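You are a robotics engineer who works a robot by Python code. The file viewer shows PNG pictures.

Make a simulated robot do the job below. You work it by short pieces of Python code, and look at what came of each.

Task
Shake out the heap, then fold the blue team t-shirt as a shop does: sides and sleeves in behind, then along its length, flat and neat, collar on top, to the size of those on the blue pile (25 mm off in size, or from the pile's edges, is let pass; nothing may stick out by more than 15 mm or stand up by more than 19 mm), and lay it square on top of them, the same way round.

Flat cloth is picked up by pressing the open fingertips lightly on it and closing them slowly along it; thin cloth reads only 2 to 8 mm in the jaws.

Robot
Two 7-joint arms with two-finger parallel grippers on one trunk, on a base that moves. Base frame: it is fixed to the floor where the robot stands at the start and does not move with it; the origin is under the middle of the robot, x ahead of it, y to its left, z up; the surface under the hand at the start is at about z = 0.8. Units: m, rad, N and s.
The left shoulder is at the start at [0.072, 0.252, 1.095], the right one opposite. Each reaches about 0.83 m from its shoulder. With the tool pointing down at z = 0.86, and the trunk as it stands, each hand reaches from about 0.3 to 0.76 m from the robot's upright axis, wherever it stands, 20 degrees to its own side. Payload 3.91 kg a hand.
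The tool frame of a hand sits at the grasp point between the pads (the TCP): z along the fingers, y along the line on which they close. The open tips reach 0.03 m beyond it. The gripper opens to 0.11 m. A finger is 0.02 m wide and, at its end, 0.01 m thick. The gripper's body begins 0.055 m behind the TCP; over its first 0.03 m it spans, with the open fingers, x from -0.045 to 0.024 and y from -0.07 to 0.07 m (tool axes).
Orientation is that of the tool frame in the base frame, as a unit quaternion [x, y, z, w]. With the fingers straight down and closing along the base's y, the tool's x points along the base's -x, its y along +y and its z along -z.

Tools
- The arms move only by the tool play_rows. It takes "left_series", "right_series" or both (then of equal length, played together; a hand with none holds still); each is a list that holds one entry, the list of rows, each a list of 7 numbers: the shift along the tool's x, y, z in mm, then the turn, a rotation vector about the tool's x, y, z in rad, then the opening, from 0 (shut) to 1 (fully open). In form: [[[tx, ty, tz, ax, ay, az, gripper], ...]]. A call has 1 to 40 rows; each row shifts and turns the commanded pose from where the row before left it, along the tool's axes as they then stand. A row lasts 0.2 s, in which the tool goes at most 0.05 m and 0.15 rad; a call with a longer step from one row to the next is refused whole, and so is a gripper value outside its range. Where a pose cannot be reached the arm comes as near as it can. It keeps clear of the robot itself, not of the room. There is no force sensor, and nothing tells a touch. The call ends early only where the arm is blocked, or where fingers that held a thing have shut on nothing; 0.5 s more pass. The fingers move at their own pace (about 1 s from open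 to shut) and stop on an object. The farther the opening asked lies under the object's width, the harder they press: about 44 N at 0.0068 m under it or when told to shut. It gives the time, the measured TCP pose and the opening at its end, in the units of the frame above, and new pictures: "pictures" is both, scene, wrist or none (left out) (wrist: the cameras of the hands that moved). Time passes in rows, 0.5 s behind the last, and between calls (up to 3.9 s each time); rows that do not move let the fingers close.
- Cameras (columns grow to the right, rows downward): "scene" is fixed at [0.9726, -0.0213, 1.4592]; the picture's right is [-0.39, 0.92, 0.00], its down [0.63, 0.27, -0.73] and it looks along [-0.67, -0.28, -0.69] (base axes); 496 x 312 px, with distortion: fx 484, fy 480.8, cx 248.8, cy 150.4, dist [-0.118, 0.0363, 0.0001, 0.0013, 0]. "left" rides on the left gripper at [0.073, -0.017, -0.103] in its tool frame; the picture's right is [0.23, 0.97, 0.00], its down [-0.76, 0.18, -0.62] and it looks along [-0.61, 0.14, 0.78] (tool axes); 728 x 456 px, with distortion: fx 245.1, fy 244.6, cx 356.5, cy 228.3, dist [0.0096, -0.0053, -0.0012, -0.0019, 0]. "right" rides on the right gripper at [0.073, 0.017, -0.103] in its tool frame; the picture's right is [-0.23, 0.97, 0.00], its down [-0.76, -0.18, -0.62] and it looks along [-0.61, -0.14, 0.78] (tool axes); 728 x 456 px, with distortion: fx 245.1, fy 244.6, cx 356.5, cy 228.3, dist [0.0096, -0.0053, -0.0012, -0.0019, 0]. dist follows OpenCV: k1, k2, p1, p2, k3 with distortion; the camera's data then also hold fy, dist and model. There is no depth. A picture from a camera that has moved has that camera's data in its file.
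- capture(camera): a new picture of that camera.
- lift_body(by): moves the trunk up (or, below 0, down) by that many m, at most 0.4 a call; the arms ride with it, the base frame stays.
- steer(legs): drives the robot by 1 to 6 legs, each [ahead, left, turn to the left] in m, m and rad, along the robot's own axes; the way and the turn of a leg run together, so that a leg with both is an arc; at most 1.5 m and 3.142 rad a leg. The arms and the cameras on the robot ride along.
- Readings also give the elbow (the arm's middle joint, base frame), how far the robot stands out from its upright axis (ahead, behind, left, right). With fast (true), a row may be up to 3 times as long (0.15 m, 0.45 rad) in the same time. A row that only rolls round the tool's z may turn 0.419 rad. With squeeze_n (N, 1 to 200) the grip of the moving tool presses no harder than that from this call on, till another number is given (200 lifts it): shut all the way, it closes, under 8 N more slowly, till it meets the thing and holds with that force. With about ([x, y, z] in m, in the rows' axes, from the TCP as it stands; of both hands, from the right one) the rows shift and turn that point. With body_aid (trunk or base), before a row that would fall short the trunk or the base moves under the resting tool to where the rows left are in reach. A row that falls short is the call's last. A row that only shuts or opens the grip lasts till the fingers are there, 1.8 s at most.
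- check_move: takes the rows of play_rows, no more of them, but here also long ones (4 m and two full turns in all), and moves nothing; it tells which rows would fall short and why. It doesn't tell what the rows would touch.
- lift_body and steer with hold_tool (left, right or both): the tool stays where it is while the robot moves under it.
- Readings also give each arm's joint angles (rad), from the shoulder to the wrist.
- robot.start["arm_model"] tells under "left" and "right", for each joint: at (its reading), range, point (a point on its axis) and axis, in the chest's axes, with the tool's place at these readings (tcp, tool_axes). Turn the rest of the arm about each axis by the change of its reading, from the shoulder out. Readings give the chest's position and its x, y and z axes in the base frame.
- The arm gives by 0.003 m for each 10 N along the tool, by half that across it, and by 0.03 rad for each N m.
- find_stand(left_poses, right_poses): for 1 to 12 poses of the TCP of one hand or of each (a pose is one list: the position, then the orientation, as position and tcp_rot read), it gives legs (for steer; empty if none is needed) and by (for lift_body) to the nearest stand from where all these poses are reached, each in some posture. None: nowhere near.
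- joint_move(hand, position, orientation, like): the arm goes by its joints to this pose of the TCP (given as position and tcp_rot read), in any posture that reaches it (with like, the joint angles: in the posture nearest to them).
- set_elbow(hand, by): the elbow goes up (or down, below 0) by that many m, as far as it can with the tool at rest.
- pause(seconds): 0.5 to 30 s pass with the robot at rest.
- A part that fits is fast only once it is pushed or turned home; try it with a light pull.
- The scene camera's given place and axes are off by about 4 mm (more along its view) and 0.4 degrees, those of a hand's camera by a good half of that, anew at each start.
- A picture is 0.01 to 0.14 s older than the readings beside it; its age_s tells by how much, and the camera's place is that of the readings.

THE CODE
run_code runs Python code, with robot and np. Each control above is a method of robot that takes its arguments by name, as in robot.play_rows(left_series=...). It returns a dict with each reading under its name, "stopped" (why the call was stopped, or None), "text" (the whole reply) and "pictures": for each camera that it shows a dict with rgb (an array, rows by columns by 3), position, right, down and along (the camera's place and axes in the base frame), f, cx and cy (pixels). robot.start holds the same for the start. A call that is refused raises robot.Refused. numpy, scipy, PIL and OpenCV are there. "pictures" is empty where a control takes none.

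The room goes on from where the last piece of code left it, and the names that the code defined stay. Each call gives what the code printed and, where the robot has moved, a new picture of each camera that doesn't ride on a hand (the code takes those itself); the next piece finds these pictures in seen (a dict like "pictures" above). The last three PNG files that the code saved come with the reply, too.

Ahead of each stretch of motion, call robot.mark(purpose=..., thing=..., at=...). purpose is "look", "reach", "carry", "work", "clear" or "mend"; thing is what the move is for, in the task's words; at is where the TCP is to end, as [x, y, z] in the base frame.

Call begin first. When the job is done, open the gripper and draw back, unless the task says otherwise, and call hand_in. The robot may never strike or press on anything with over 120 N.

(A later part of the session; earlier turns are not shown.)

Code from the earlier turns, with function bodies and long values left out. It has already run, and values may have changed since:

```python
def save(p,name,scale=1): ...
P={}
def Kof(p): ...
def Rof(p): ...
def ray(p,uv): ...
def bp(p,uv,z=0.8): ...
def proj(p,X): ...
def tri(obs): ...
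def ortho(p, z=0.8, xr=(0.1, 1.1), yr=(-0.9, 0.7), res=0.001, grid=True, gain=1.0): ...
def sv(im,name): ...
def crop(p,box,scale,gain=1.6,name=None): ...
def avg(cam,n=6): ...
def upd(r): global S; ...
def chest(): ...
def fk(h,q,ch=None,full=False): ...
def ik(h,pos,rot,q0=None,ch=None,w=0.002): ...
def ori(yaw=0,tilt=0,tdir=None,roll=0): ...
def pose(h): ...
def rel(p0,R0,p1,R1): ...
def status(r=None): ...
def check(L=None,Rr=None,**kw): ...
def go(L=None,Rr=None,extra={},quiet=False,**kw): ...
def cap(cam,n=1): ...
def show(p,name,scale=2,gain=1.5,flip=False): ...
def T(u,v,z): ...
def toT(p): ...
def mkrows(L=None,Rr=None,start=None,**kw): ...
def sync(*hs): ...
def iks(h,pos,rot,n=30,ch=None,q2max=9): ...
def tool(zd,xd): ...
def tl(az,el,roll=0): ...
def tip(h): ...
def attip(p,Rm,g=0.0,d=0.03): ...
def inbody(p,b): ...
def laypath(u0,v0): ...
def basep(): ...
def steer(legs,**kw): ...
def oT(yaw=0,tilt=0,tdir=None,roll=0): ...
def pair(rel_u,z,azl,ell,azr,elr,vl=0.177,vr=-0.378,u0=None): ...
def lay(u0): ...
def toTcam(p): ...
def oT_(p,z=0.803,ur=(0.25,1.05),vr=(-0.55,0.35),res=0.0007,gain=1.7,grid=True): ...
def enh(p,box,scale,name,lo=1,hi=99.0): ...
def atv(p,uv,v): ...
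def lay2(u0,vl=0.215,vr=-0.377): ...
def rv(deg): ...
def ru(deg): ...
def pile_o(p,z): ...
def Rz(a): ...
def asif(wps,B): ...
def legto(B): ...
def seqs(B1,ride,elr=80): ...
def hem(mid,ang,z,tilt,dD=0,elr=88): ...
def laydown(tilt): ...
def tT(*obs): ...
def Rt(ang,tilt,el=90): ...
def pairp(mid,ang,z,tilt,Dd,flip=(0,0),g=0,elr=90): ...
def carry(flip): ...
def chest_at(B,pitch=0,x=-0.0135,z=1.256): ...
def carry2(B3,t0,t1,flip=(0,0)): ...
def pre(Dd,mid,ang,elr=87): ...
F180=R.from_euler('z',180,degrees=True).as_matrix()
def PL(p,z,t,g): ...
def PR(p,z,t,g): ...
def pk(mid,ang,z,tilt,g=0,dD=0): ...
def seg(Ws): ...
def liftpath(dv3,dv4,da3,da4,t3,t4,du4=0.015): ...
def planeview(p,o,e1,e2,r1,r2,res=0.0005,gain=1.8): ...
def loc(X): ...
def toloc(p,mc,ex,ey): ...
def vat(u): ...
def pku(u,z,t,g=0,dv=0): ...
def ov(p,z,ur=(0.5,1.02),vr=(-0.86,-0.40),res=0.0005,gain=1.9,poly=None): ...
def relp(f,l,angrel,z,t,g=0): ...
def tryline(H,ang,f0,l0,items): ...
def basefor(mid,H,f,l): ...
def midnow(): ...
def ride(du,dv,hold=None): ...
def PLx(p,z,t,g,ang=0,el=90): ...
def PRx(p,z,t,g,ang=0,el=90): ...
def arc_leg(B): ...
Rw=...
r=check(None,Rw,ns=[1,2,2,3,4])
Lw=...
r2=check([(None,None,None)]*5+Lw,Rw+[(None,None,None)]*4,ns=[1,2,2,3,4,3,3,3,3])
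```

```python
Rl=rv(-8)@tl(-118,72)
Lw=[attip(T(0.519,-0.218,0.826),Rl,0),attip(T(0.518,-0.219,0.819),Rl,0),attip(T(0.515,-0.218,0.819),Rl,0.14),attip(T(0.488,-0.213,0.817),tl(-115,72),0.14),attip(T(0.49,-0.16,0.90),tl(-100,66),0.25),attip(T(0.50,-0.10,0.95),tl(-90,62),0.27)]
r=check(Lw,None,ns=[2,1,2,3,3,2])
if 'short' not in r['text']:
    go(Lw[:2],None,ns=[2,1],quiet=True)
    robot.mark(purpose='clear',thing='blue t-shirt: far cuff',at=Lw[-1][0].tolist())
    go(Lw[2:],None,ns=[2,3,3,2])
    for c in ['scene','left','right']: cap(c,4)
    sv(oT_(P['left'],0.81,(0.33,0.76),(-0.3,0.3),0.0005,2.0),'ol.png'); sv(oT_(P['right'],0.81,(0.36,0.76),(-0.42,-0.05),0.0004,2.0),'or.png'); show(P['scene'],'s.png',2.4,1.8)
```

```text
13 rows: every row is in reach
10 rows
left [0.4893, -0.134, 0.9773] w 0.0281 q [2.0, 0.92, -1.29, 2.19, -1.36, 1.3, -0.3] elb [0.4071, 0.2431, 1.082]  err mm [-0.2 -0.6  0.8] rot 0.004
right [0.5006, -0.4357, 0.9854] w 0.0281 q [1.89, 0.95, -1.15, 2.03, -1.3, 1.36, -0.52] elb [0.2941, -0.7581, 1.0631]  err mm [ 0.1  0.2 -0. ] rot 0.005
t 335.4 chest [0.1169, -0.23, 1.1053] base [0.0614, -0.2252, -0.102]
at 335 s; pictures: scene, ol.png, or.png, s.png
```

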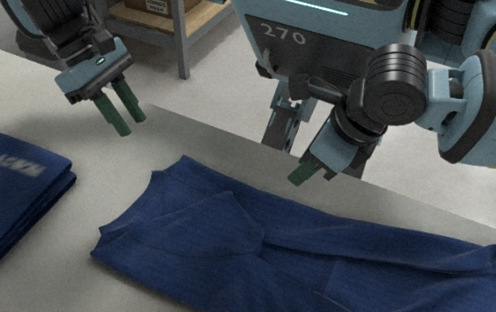

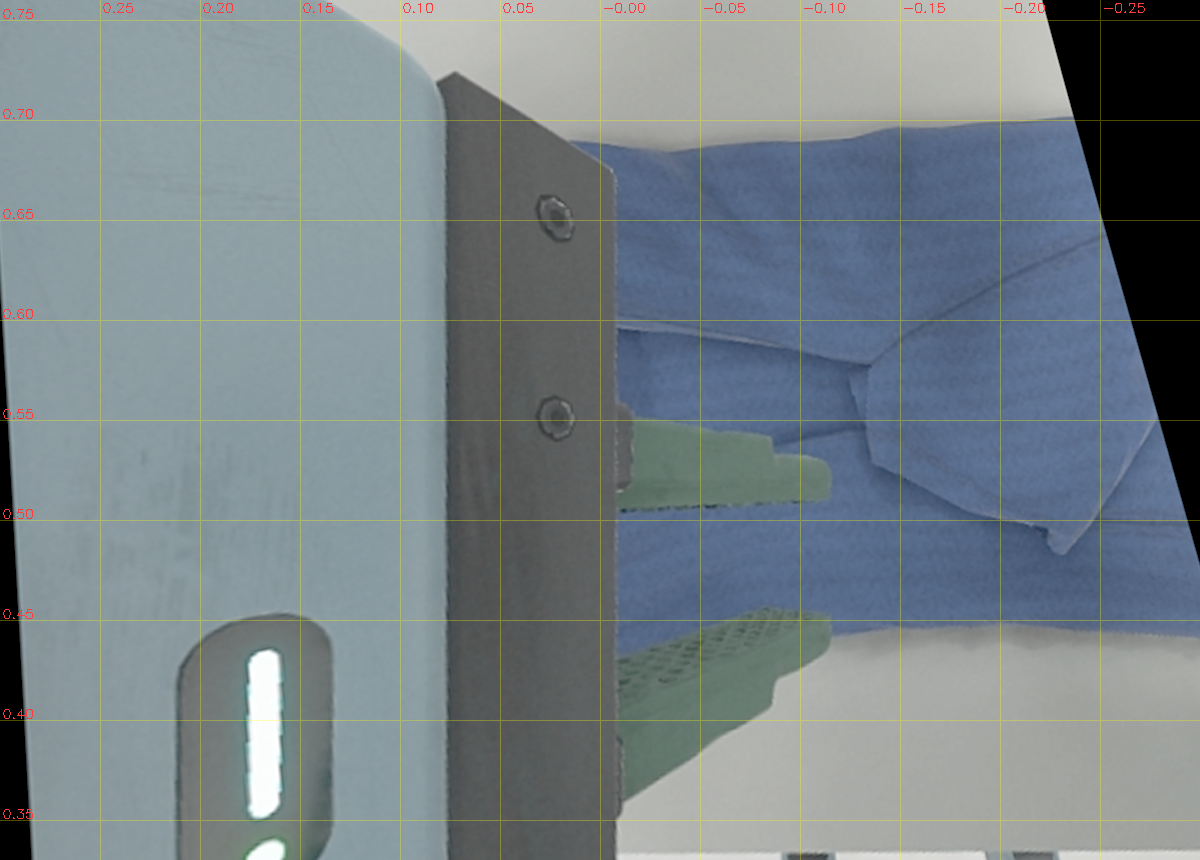

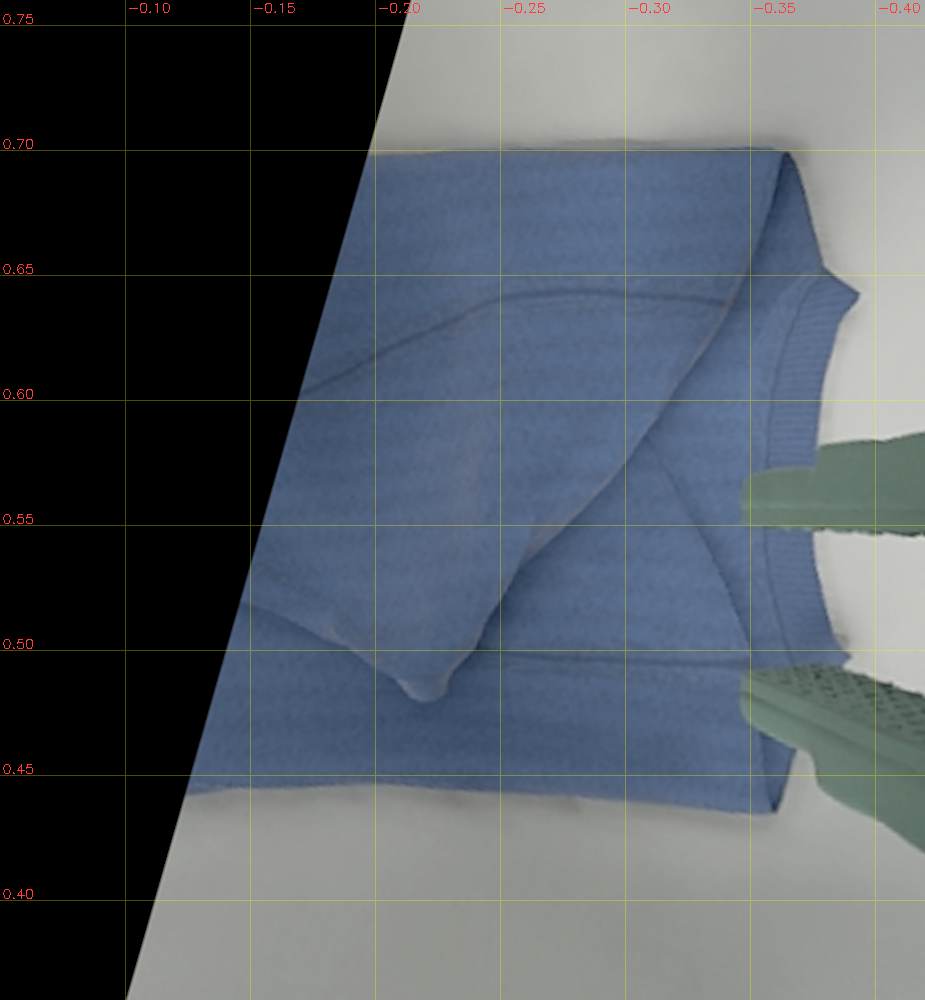

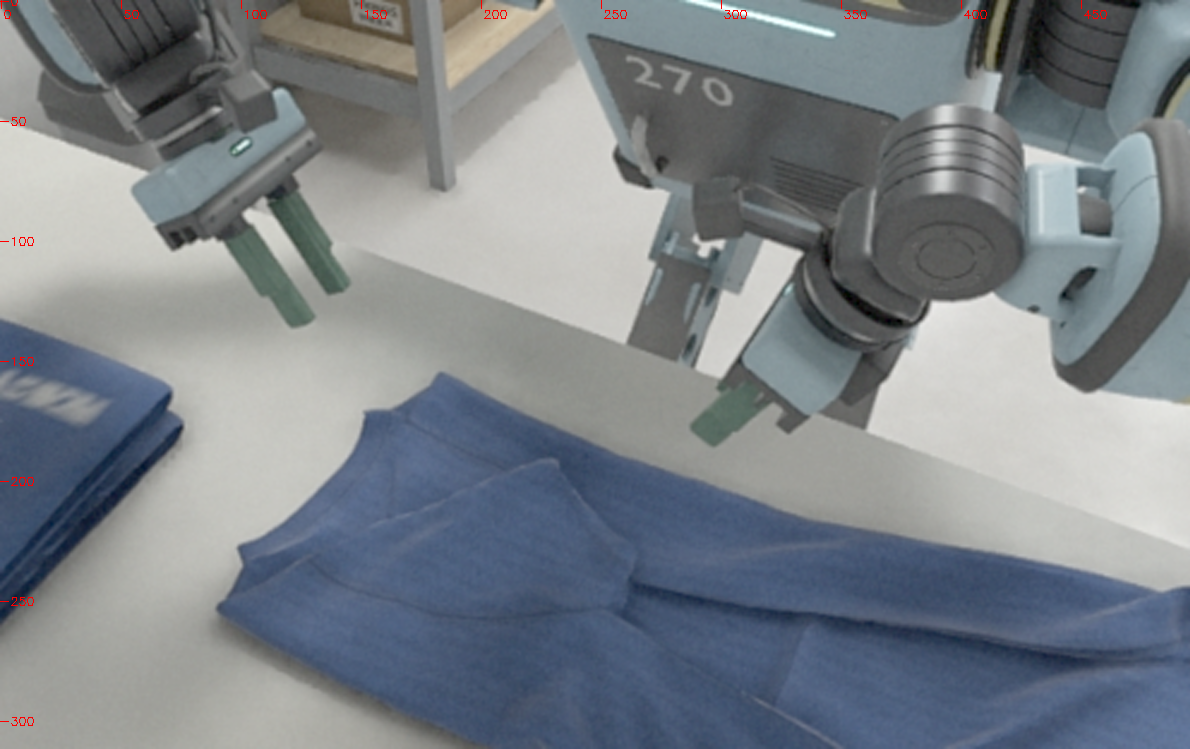

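```python
B9=(0.13,-0.035,30)
Lw=[attip(T(0.43,0.225,0.90),tl(-90,76),0.28)]; Rw=[attip(T(0.655,0.225,0.90),tl(90,72),0.28)]
T1=[attip(T(0.43,0.225,0.81),tl(-90,80),0.28),attip(T(0.51,0.235,0.82),tl(-90,75),0)]; T2=[attip(T(0.655,0.235,0.81),tl(90,78),0.28),(None,None,None)]
r=check(asif(Lw+T1,B9),asif(Rw+T2,B9),step=0.04)
if 'short' not in r['text']:
    robot.mark(purpose='mend',thing='blue t-shirt: reach the hem flaps',at=Rw[0][0].tolist())
    steer([arc_leg(B9)])
    go(Lw,Rw,step=0.04)
    for c in ['scene','left','right']: cap(c,5)
    sv(oT_(P['left'],0.81,(0.32,0.58),(0.08,0.32),0.00025,2.0),'ol.png'); sv(oT_(P['right'],0.81,(0.50,0.76),(0.08,0.32),0.00025,2.0),'or.png')
```

```text
11 rows: every row is in reach
left [0.45, 0.2463, 0.9768] w 0.0281 q [2.0, 0.92, -1.29, 2.19, -1.36, 1.31, -0.3] elb [0.1889, 0.5299, 1.0819]  err mm [0. 0. 0.] rot 0.000
right [0.6117, -0.008, 0.9858] w 0.0281 q [1.89, 0.95, -1.15, 2.03, -1.3, 1.36, -0.52] elb [0.597, -0.391, 1.063]  err mm [0. 0. 0.] rot 0.000
t 337.8 chest [0.1769, -0.0247, 1.1055] base [0.1229, -0.0509, 0.432]
base in table frame [ 0.127 -0.039  0.   ] 0.528 stands out [0.51, 0.3, 0.57, 0.58]
5 rows
left [0.4502, 0.1896, 0.9288] w 0.031 q [2.0, 0.62, -1.41, 2.11, -1.44, 1.5, -0.61] elb [0.2779, 0.4851, 1.074]  err mm [-0.1 -0.4 -0.3] rot 0.003
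right [0.6733, 0.1516, 0.9292] w 0.0311 q [1.98, 0.4, -1.37, 1.53, -1.7, 1.41, 0.06] elb [0.6283, -0.21, 1.0661]  err mm [ 0.6 -0.4  0.7] rot 0.004
t 339.4 chest [0.1769, -0.0252, 1.1055] base [0.1229, -0.0507, 0.432]
at 339 s; pictures: scene, ol.png, or.png
```

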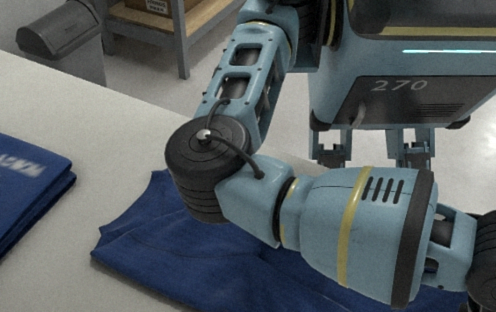

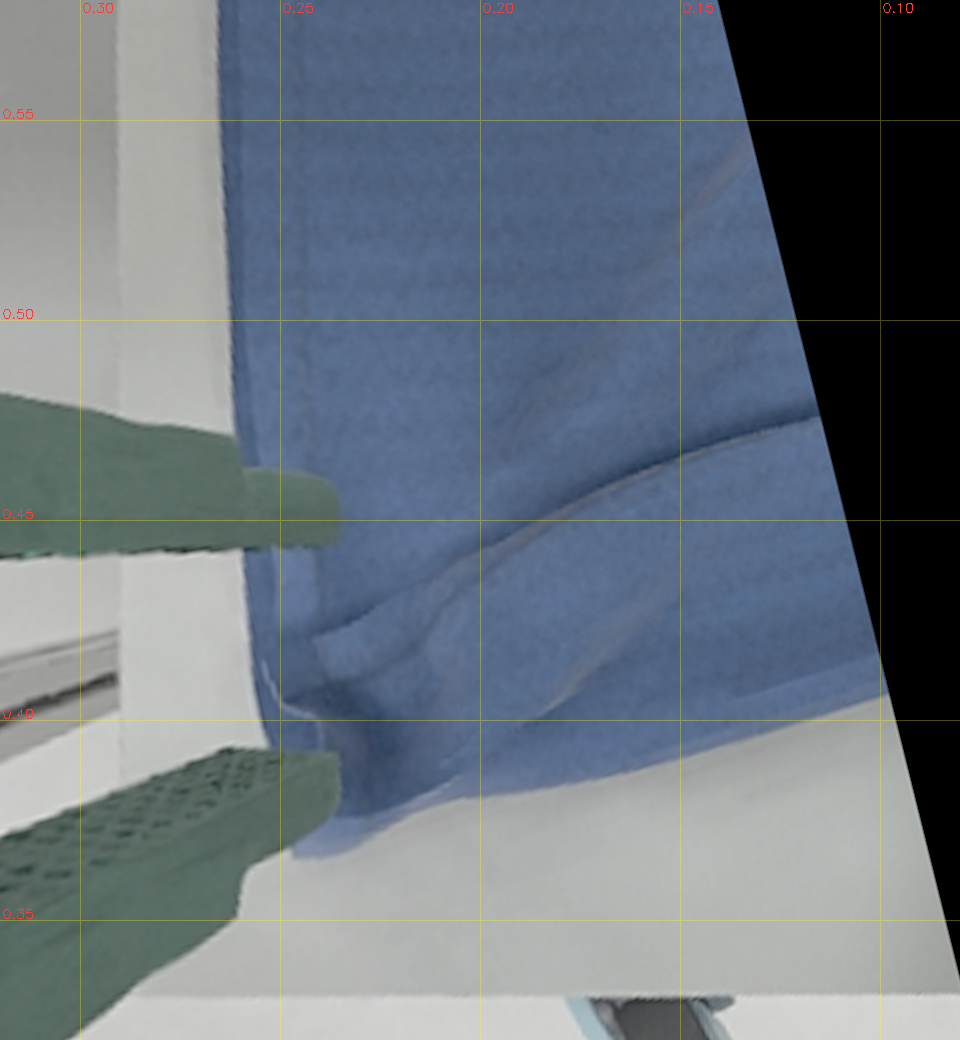

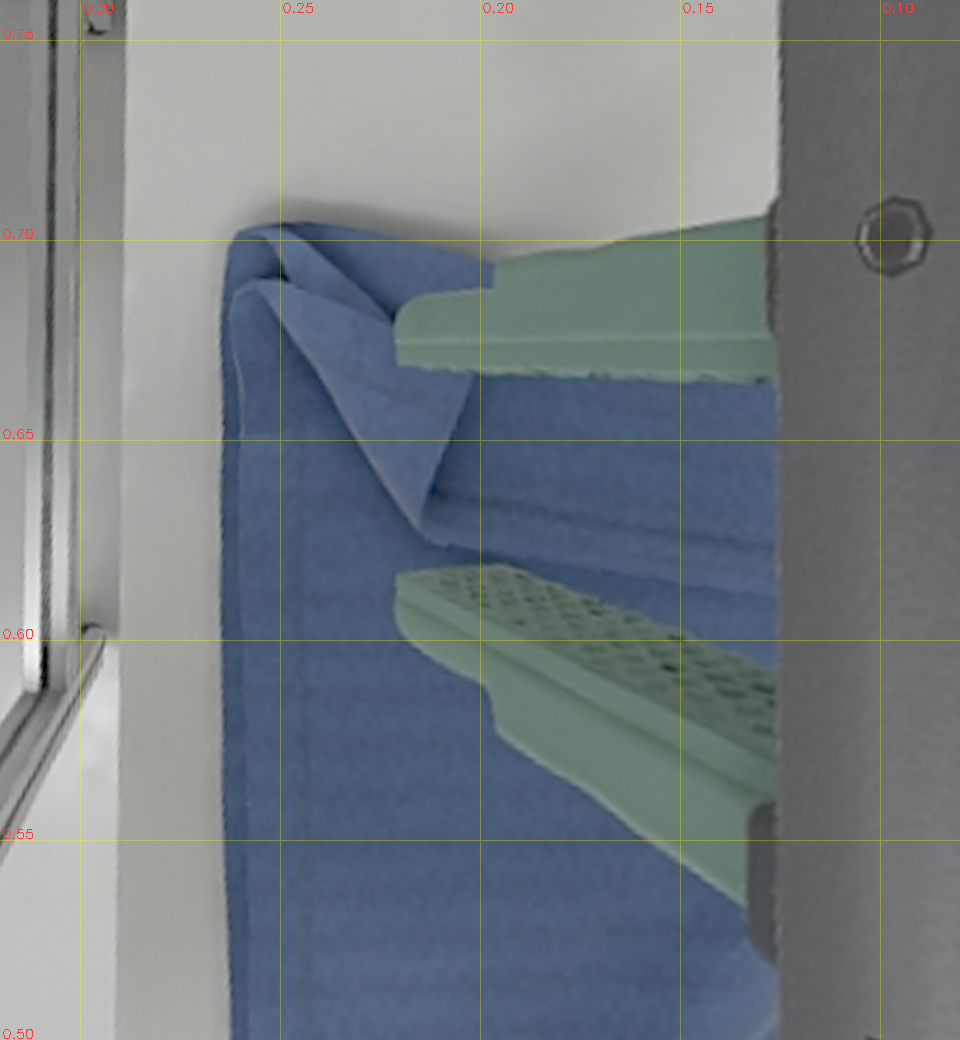

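```python
RLf=tl(-66,80); gl=np.array([0.426,0.211]); nl=np.array([np.cos(np.radians(24)),np.sin(np.radians(24))])
nr=np.array([np.cos(np.radians(-63)),np.sin(np.radians(-63))]); RRf=tl(27,88)@F180; gr=np.array([0.670,0.202])-0.010*nr
Lw=[attip(T(*gl,0.87),RLf,0.28),attip(T(*gl,0.84),RLf,0.28),attip(T(*gl,0.8115),RLf,0.28)]
Rw=[attip(T(0.675,0.215,0.875),tl(150,90),0.28),attip(T(*gr,0.84),RRf,0.28),attip(T(*gr,0.812),RRf,0.28)]
gl2=gl-0.013*nl; gr2=gr-0.013*nr
L2=[attip(T(0.455,0.22,0.865),rv(-8)@tl(-80,76),0),attip(T(0.489,0.225,0.82),rv(-15)@tl(-90,76),0),attip(T(0.42,0.22,0.92),rv(-15)@tl(-90,70),0.2),(None,None,None),(None,None,None)]
R2=[attip(T(*gr2,0.83),RRf,0),(None,None,None),(None,None,None),attip(T(0.63,0.238,0.87),RRf,0),attip(T(0.583,0.247,0.82),tl(42,88)@F180,0)]
r=check(Lw+L2,Rw+R2,step=0.03)
if 'short' not in r['text']:
    robot.mark(purpose='mend',thing='blue t-shirt: take the hem flaps',at=Rw[-1][0].tolist())
    go(Lw,Rw,step=0.012,rstep=0.14) if False else go(Lw,Rw,ns=[7,7,3])
    for c in ['left','right']: cap(c,5)
    crop(P['left'],(240,60,480,240),4.5,2.0,'a.png'); crop(P['right'],(240,60,480,240),4.5,2.0,'b.png'); print(toT(tip('left')),toT(tip('right')))
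```

```text
33 rows: every row is in reach
20 rows
left [0.4425, 0.1746, 0.8412] w 0.031 q [1.89, 0.59, -1.58, 2.18, -1.77, 1.4, -0.09] elb [0.2829, 0.4761, 1.0341]  err mm [-0.1  0.5  0.2] rot 0.002
right [0.6826, 0.1448, 0.8421] w 0.0311 q [1.98, 0.25, -1.58, 1.29, -1.7, 1.49, -2.04] elb [0.6169, -0.1589, 1.0558]  err mm [ 1.  -1.   0.1] rot 0.005
t 344.5 chest [0.1771, -0.0249, 1.1054] base [0.1229, -0.0507, 0.432]
[0.42583651 0.21152304 0.81164373] [0.66646576 0.2099445  0.81211559]
at 345 s; pictures: scene, a.png, b.png
```

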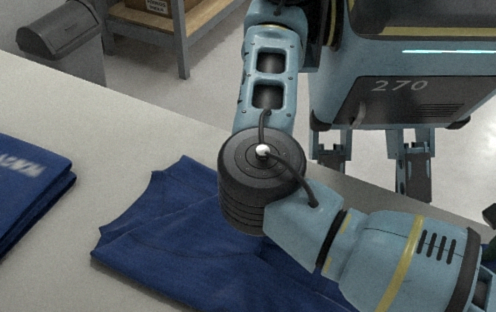

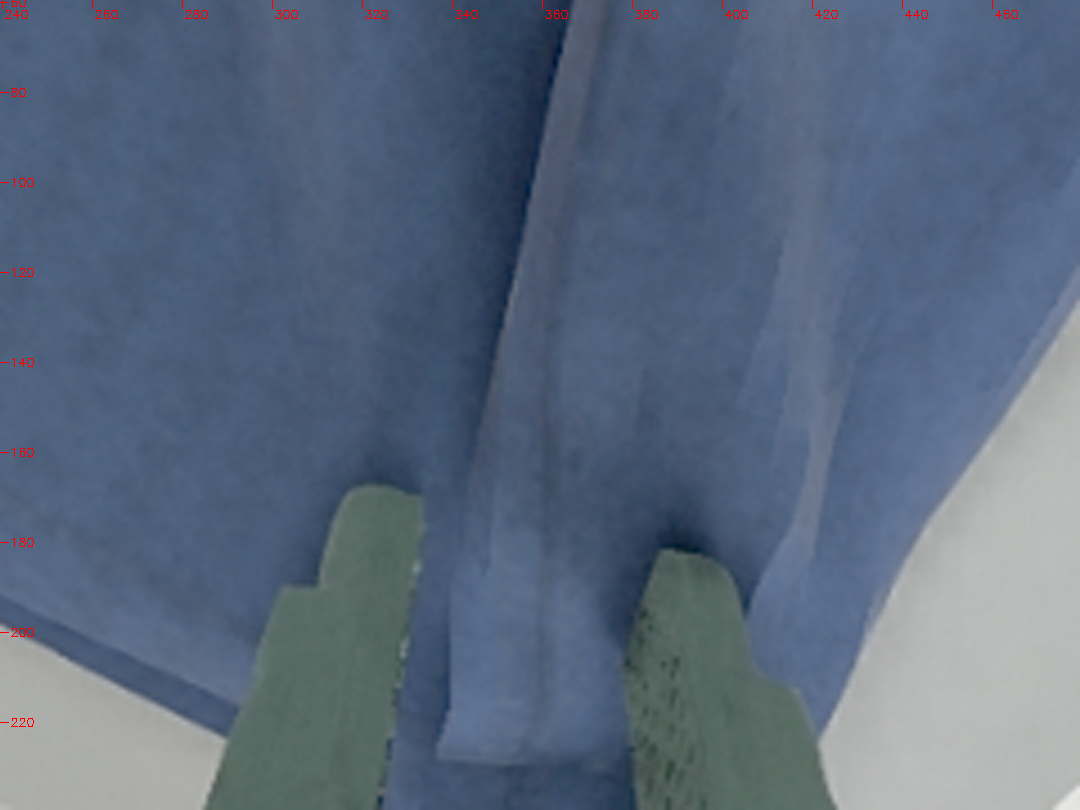

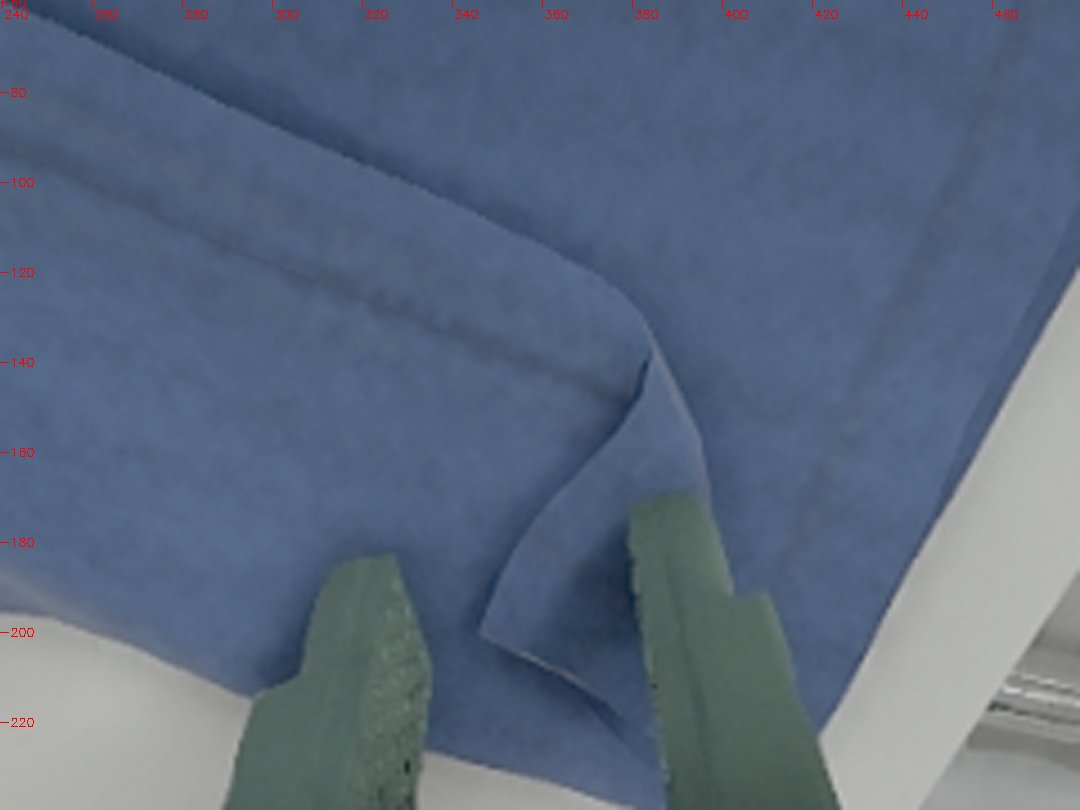

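```python
import inspect
print(gl,gl2,gr,gr2,nl,nr)
print(tip('left'),tip('right'))
```

```text
[0.426 0.211] [0.41412391 0.20571242] [0.6654601  0.21091007] [0.65955822 0.22249315] [0.91354546 0.40673664] [ 0.4539905  -0.89100652]
[0.4441508  0.16973155 0.81164373] [0.68352077 0.14509533 0.81211559]
at 345 s; pictures: none, as the robot has not moved
```

```python
print(toT(tip('left')),toT(tip('right')))
print(L2,R2)
cap('scene',4);cap('left',3);cap('right',3)
show(P['scene'],'a.png',2.5,1.5)
show(P['left'],'b.png',1.6,1.7)
show(P['right'],'c.png',1.6,1.7)
```

```text
[0.42583651 0.21152304 0.81164373] [0.66646576 0.2099445  0.81211559]
[(array([0.46940286, 0.18299651, 0.89365019]), array([[ 0.04097568, -0.98737792,  0.15298964],
       [-0.96392072, -0.07937089, -0.25408092],
       [ 0.26301682, -0.13705875, -0.95500631]]), 0), (array([0.50151168, 0.18503845, 0.84811701]), array([[-0.15533107, -0.96147826,  0.22678584],
       [-0.95982632,  0.09258651, -0.26487954],
       [ 0.23367861, -0.25881905, -0.9372337 ]]), 0), (array([0.43287449, 0.18964165, 0.9472302 ]), array([[-0.17818573, -0.96147826,  0.20930697],
       [-0.92688084,  0.09258651, -0.36375767],
       [ 0.33036609, -0.25881905, -0.90767337]]), 0.2), (None, None, None), (None, None, None)] [(array([0.67687372, 0.1578646 , 0.85998172]), array([[-9.29853307e-01, -3.66494815e-01,  3.24711930e-02],
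       [-3.66271556e-01,  9.30420094e-01,  1.27904846e-02],
       [-3.48994967e-02, -4.27395569e-18, -9.99390827e-01]]), 0), (None, None, None), (None, None, None), (array([0.64893797, 0.17613328, 0.89998172]), array([[-9.29853307e-01, -3.66494815e-01,  3.24711930e-02],
       [-3.66271556e-01,  9.30420094e-01,  1.27904846e-02],
       [-3.48994967e-02, -4.27395569e-18, -9.99390827e-01]]), 0), (array([0.60314956, 0.18935786, 0.84998172]), array([[-8.03371269e-01, -5.94817247e-01,  2.80543429e-02],
       [-5.94454901e-01,  8.03860960e-01,  2.07588226e-02],
       [-3.48994967e-02, -4.27395569e-18, -9.99390827e-01]]), 0)]
at 345 s; pictures: a.png, b.png, c.png
```

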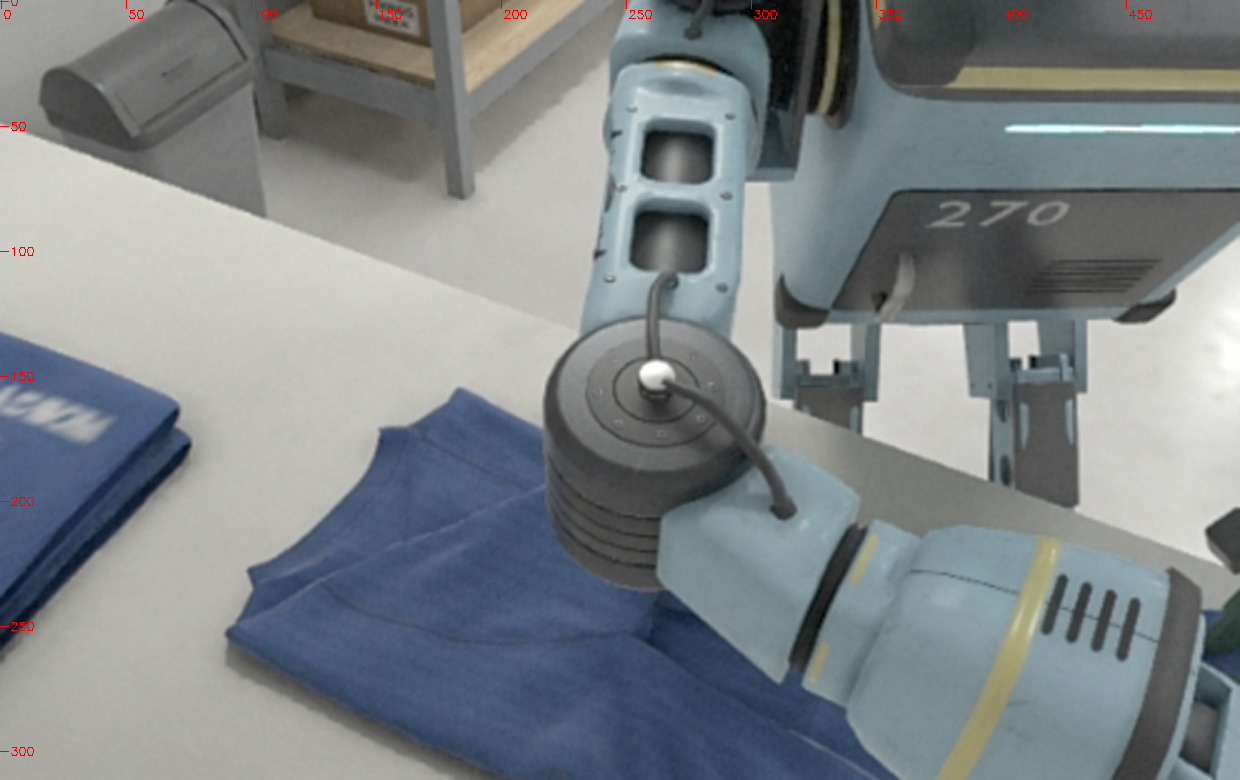

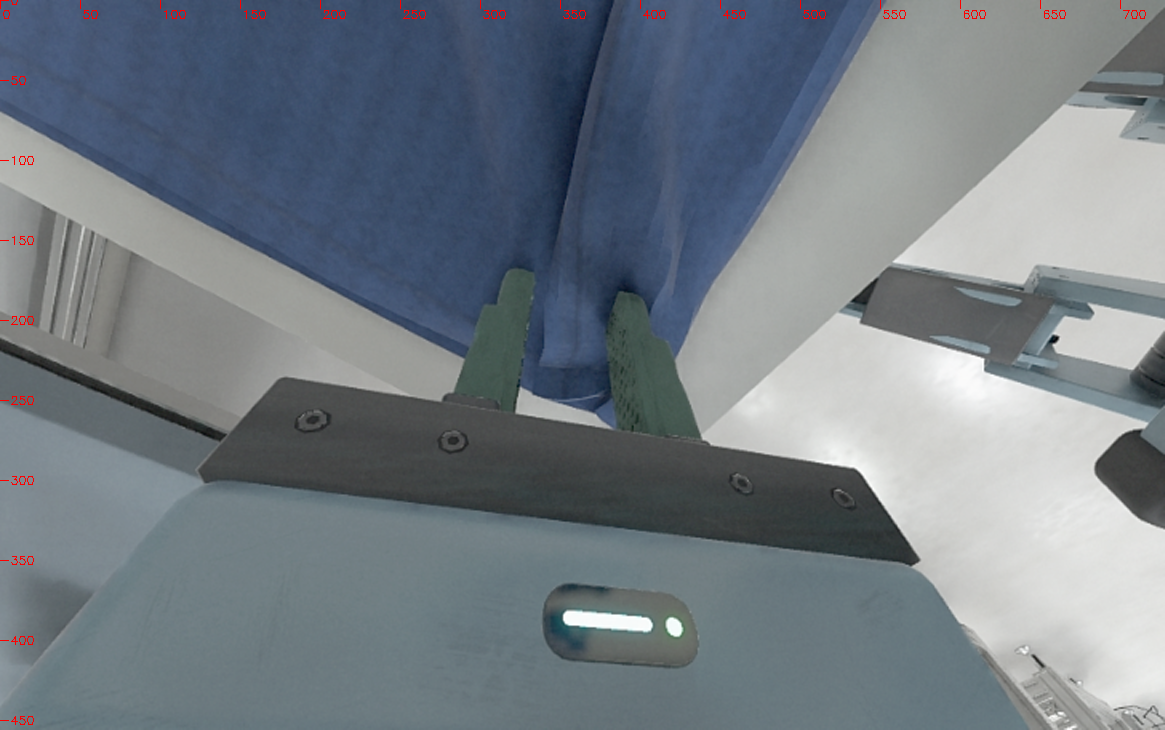

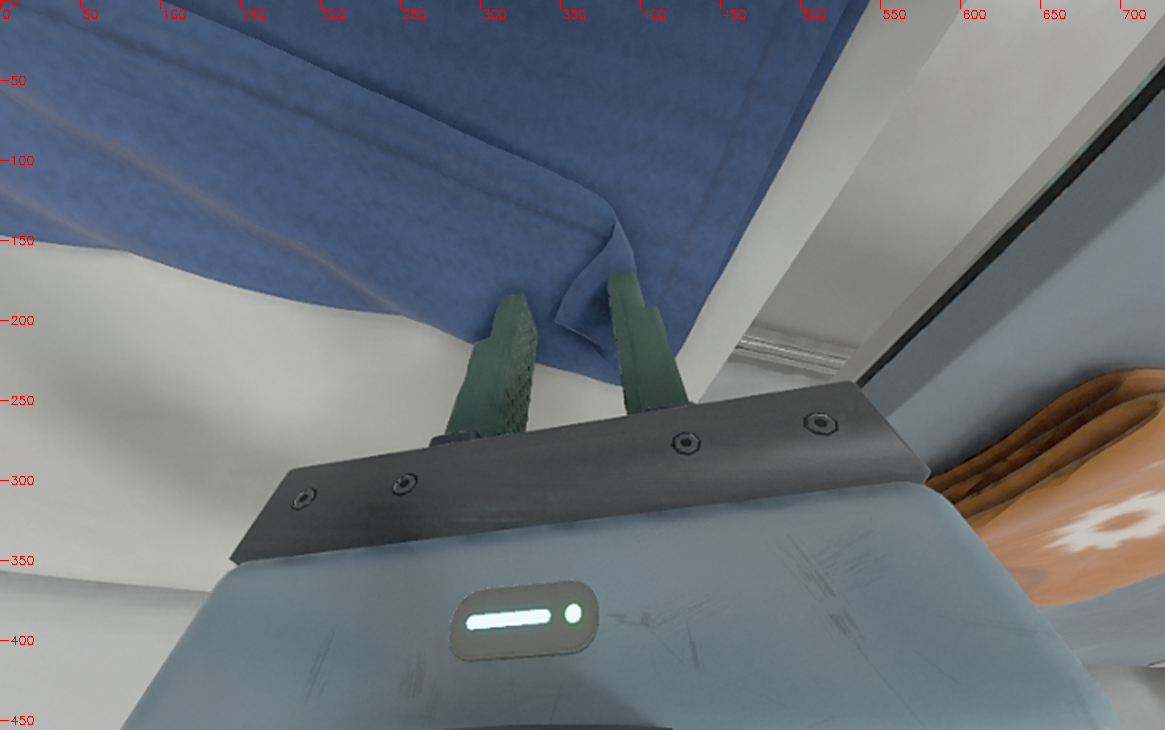

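```python
robot.mark(purpose="work",thing="hem flaps of the blue t-shirt",at=[float(x) for x in attip(T(*gl2,0.809),RLf)[0]])
Lw=[attip(T(*gl,0.809),RLf,0.28),attip(T(*gl2,0.809),RLf,0.0),(None,None,0.0)]
Rw=[attip(T(*gr,0.810),RRf,0.28),attip(T(*gr2,0.810),RRf,0.0),(None,None,0.0)]
r=go(Lw,Rw,ns=[1,6,1])
cap('left',3);cap('right',3)
show(P['left'],'b.png',1.6,1.7)
show(P['right'],'c.png',1.6,1.7)
```

```text
8 rows
left [0.4303, 0.1701, 0.8382] w 0.0033 q [1.89, 0.6, -1.6, 2.22, -1.78, 1.39, -0.05] elb [0.282, 0.477, 1.0351]  err mm [ 0.   0.1 -0.3] rot 0.004
right [0.6773, 0.1569, 0.84] w 0.0035 q [1.97, 0.21, -1.58, 1.26, -1.7, 1.49, -2.03] elb [0.6141, -0.1479, 1.0541]  err mm [ 0.4 -1.   0. ] rot 0.004
t 346.8 chest [0.177, -0.025, 1.1054] base [0.1229, -0.0507, 0.432]
at 347 s; pictures: scene, b.png, c.png
```

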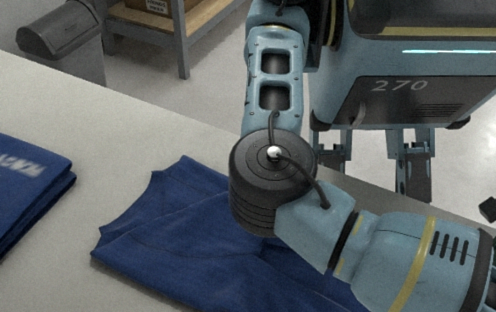

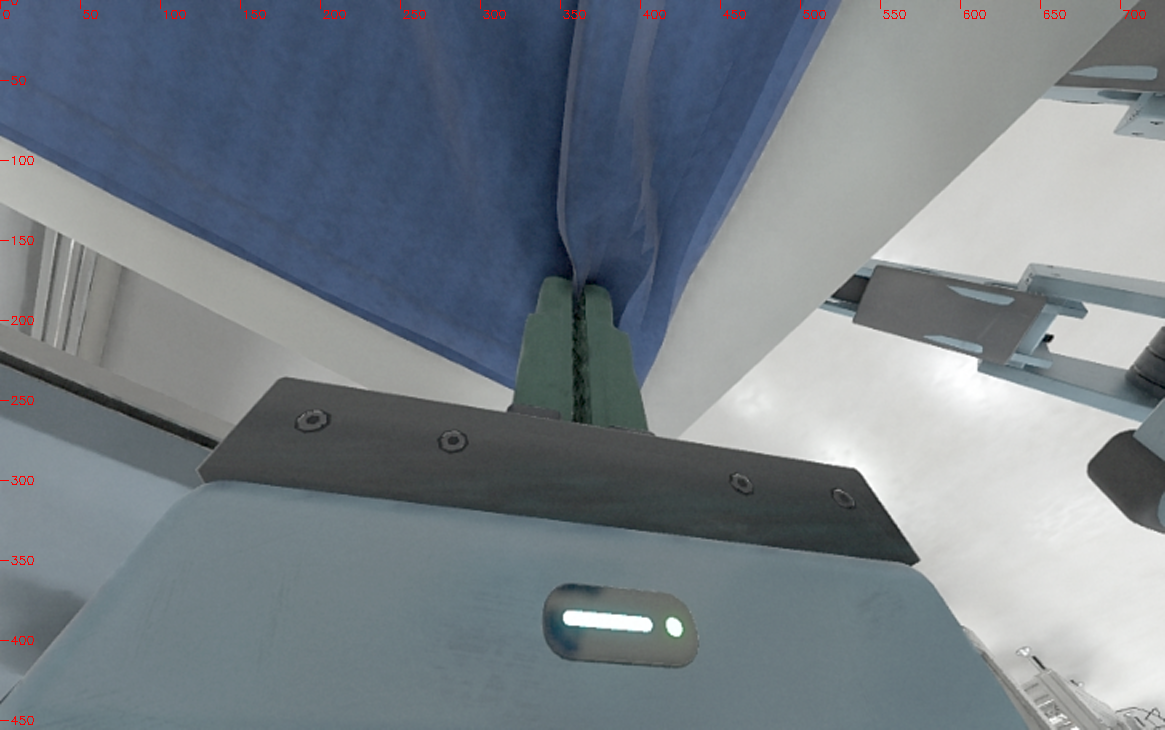

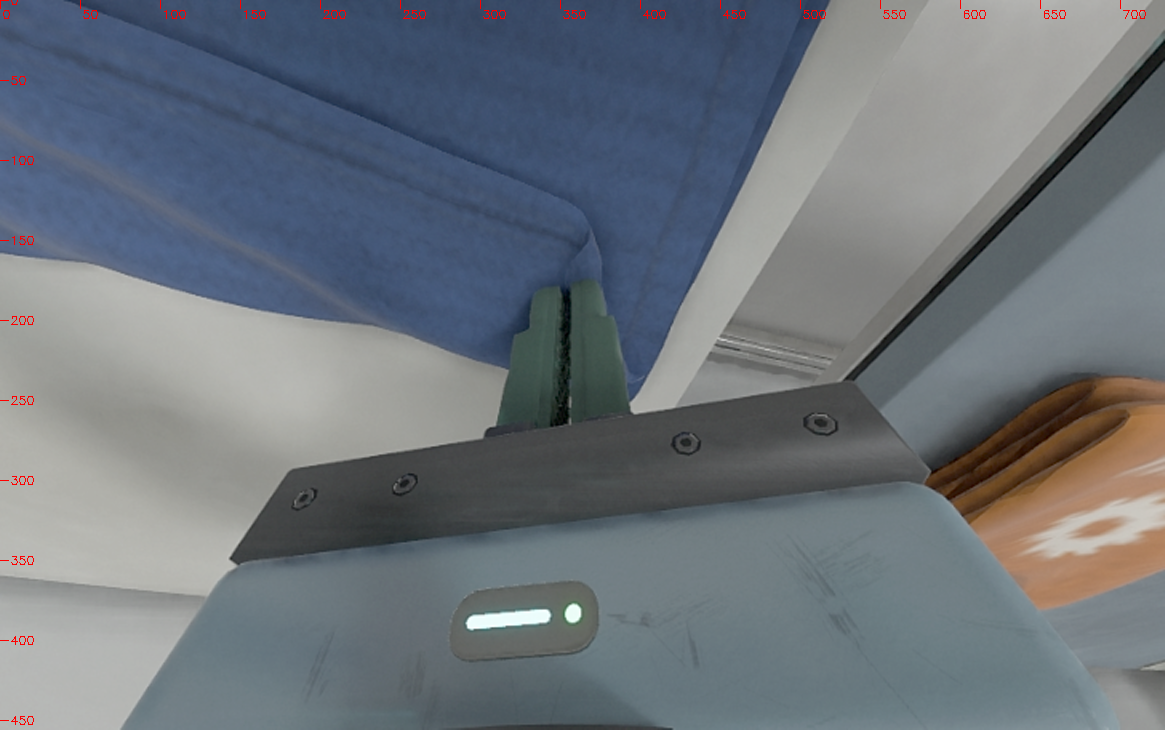

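```python
robot.mark(purpose="work",thing="near hem flap of the blue t-shirt",at=[float(x) for x in L2[1][0]])
r=go([L2[0]],None,ns=[4])
cap('left',3);cap('right',3)
show(P['left'],'b.png',1.6,1.7)
show(P['right'],'c.png',1.6,1.7)
sv(oT_(P['left'],0.806,(0.30,0.78),(-0.2,0.32),0.0005,1.9),'a.png')
```

```text
4 rows
left [0.4693, 0.182, 0.8937] w 0.0032 q [1.96, 0.64, -1.49, 2.17, -1.68, 1.33, -0.42] elb [0.271, 0.488, 1.0591]  err mm [-0.1 -1.   0. ] rot 0.004
right [0.6773, 0.1568, 0.84] w 0.0035 q [1.97, 0.21, -1.58, 1.26, -1.7, 1.49, -2.03] elb [0.6141, -0.1479, 1.0541]  err mm [ 0.4 -1.1  0. ] rot 0.004
t 348.1 chest [0.177, -0.025, 1.1054] base [0.1229, -0.0507, 0.432]
at 348 s; pictures: scene, b.png, c.png, a.png
```

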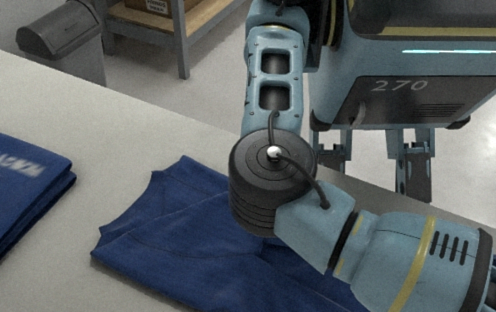

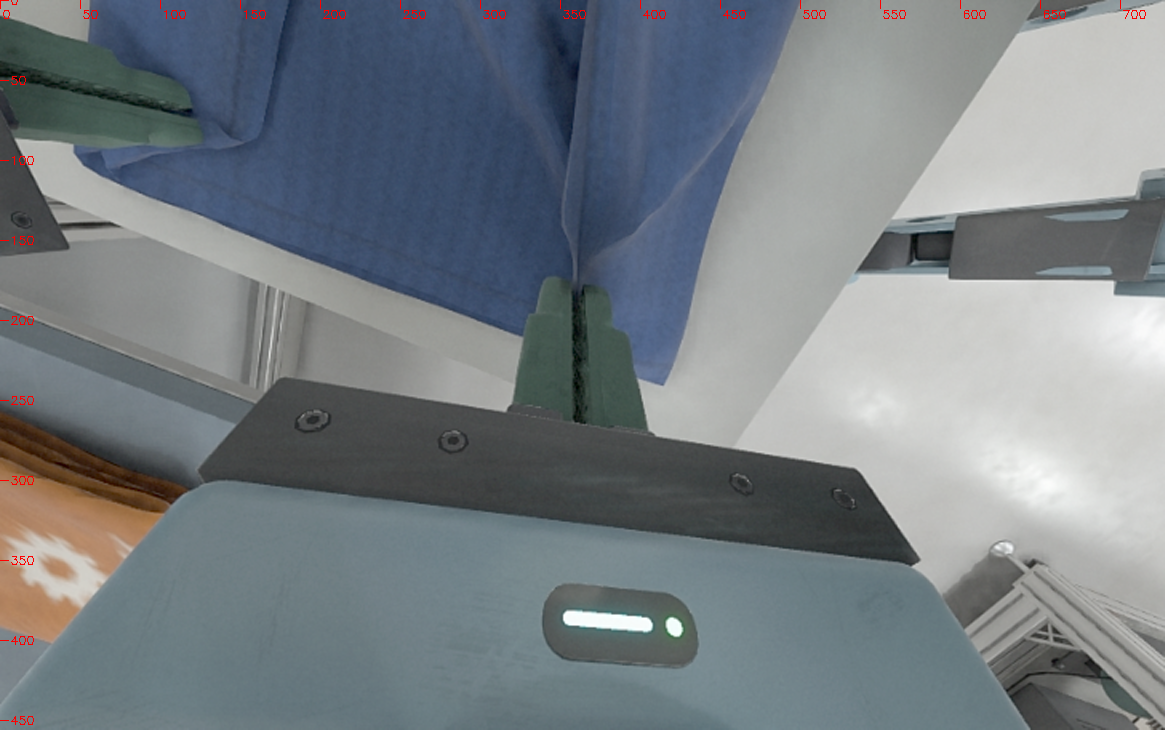

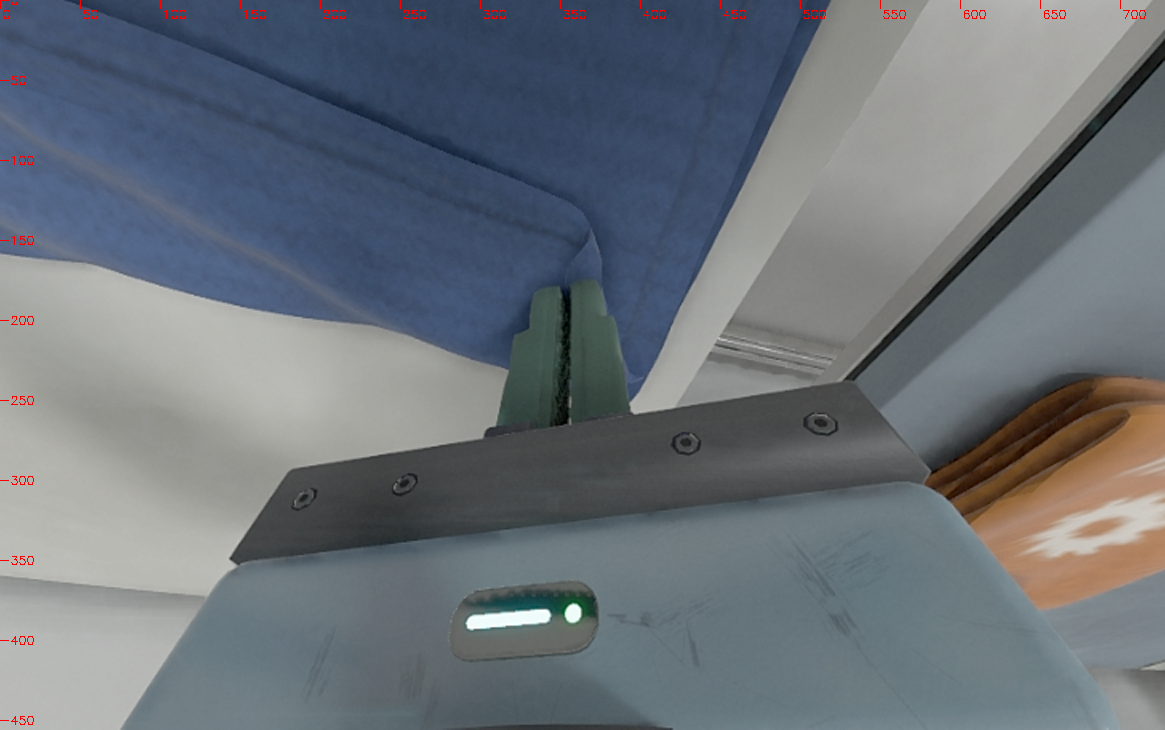

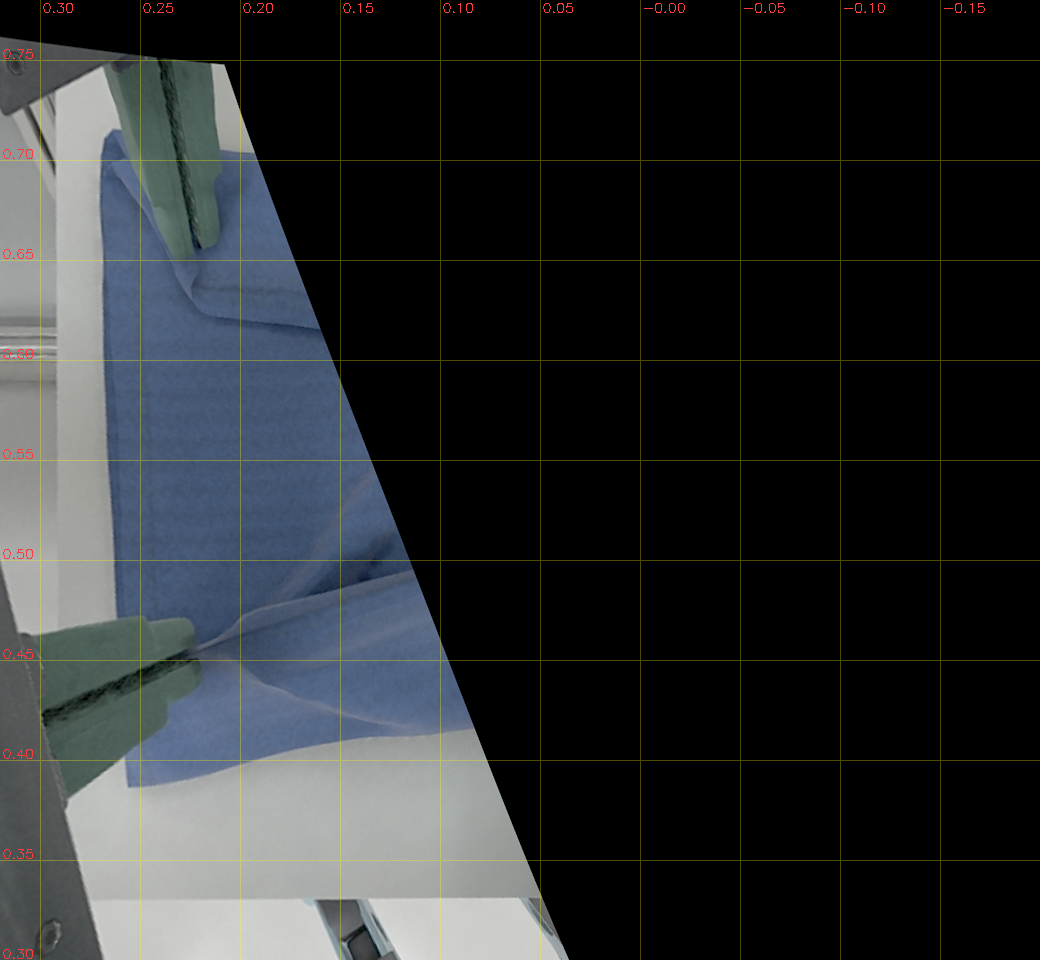

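```python
r=go([L2[1]],None,ns=[4])
cap('left',3);cap('right',3)
show(P['left'],'b.png',1.6,1.7)
show(P['right'],'c.png',1.6,1.7)
sv(oT_(P['left'],0.806,(0.30,0.78),(-0.2,0.32),0.0005,1.9),'a.png')
```

```text
4 rows
left [0.5011, 0.1844, 0.8472] w 0.0032 q [1.9, 0.62, -1.57, 2.08, -1.83, 1.2, -0.65] elb [0.275, 0.4831, 1.0372]  err mm [-0.4 -0.6 -0.9] rot 0.003
right [0.6773, 0.157, 0.8402] w 0.0035 q [1.98, 0.21, -1.58, 1.26, -1.7, 1.49, -2.03] elb [0.6141, -0.1479, 1.0541]  err mm [ 0.4 -0.9  0.2] rot 0.004
t 349.5 chest [0.177, -0.0248, 1.1042] base [0.1229, -0.0507, 0.432]
at 350 s; pictures: scene, b.png, c.png, a.png
```

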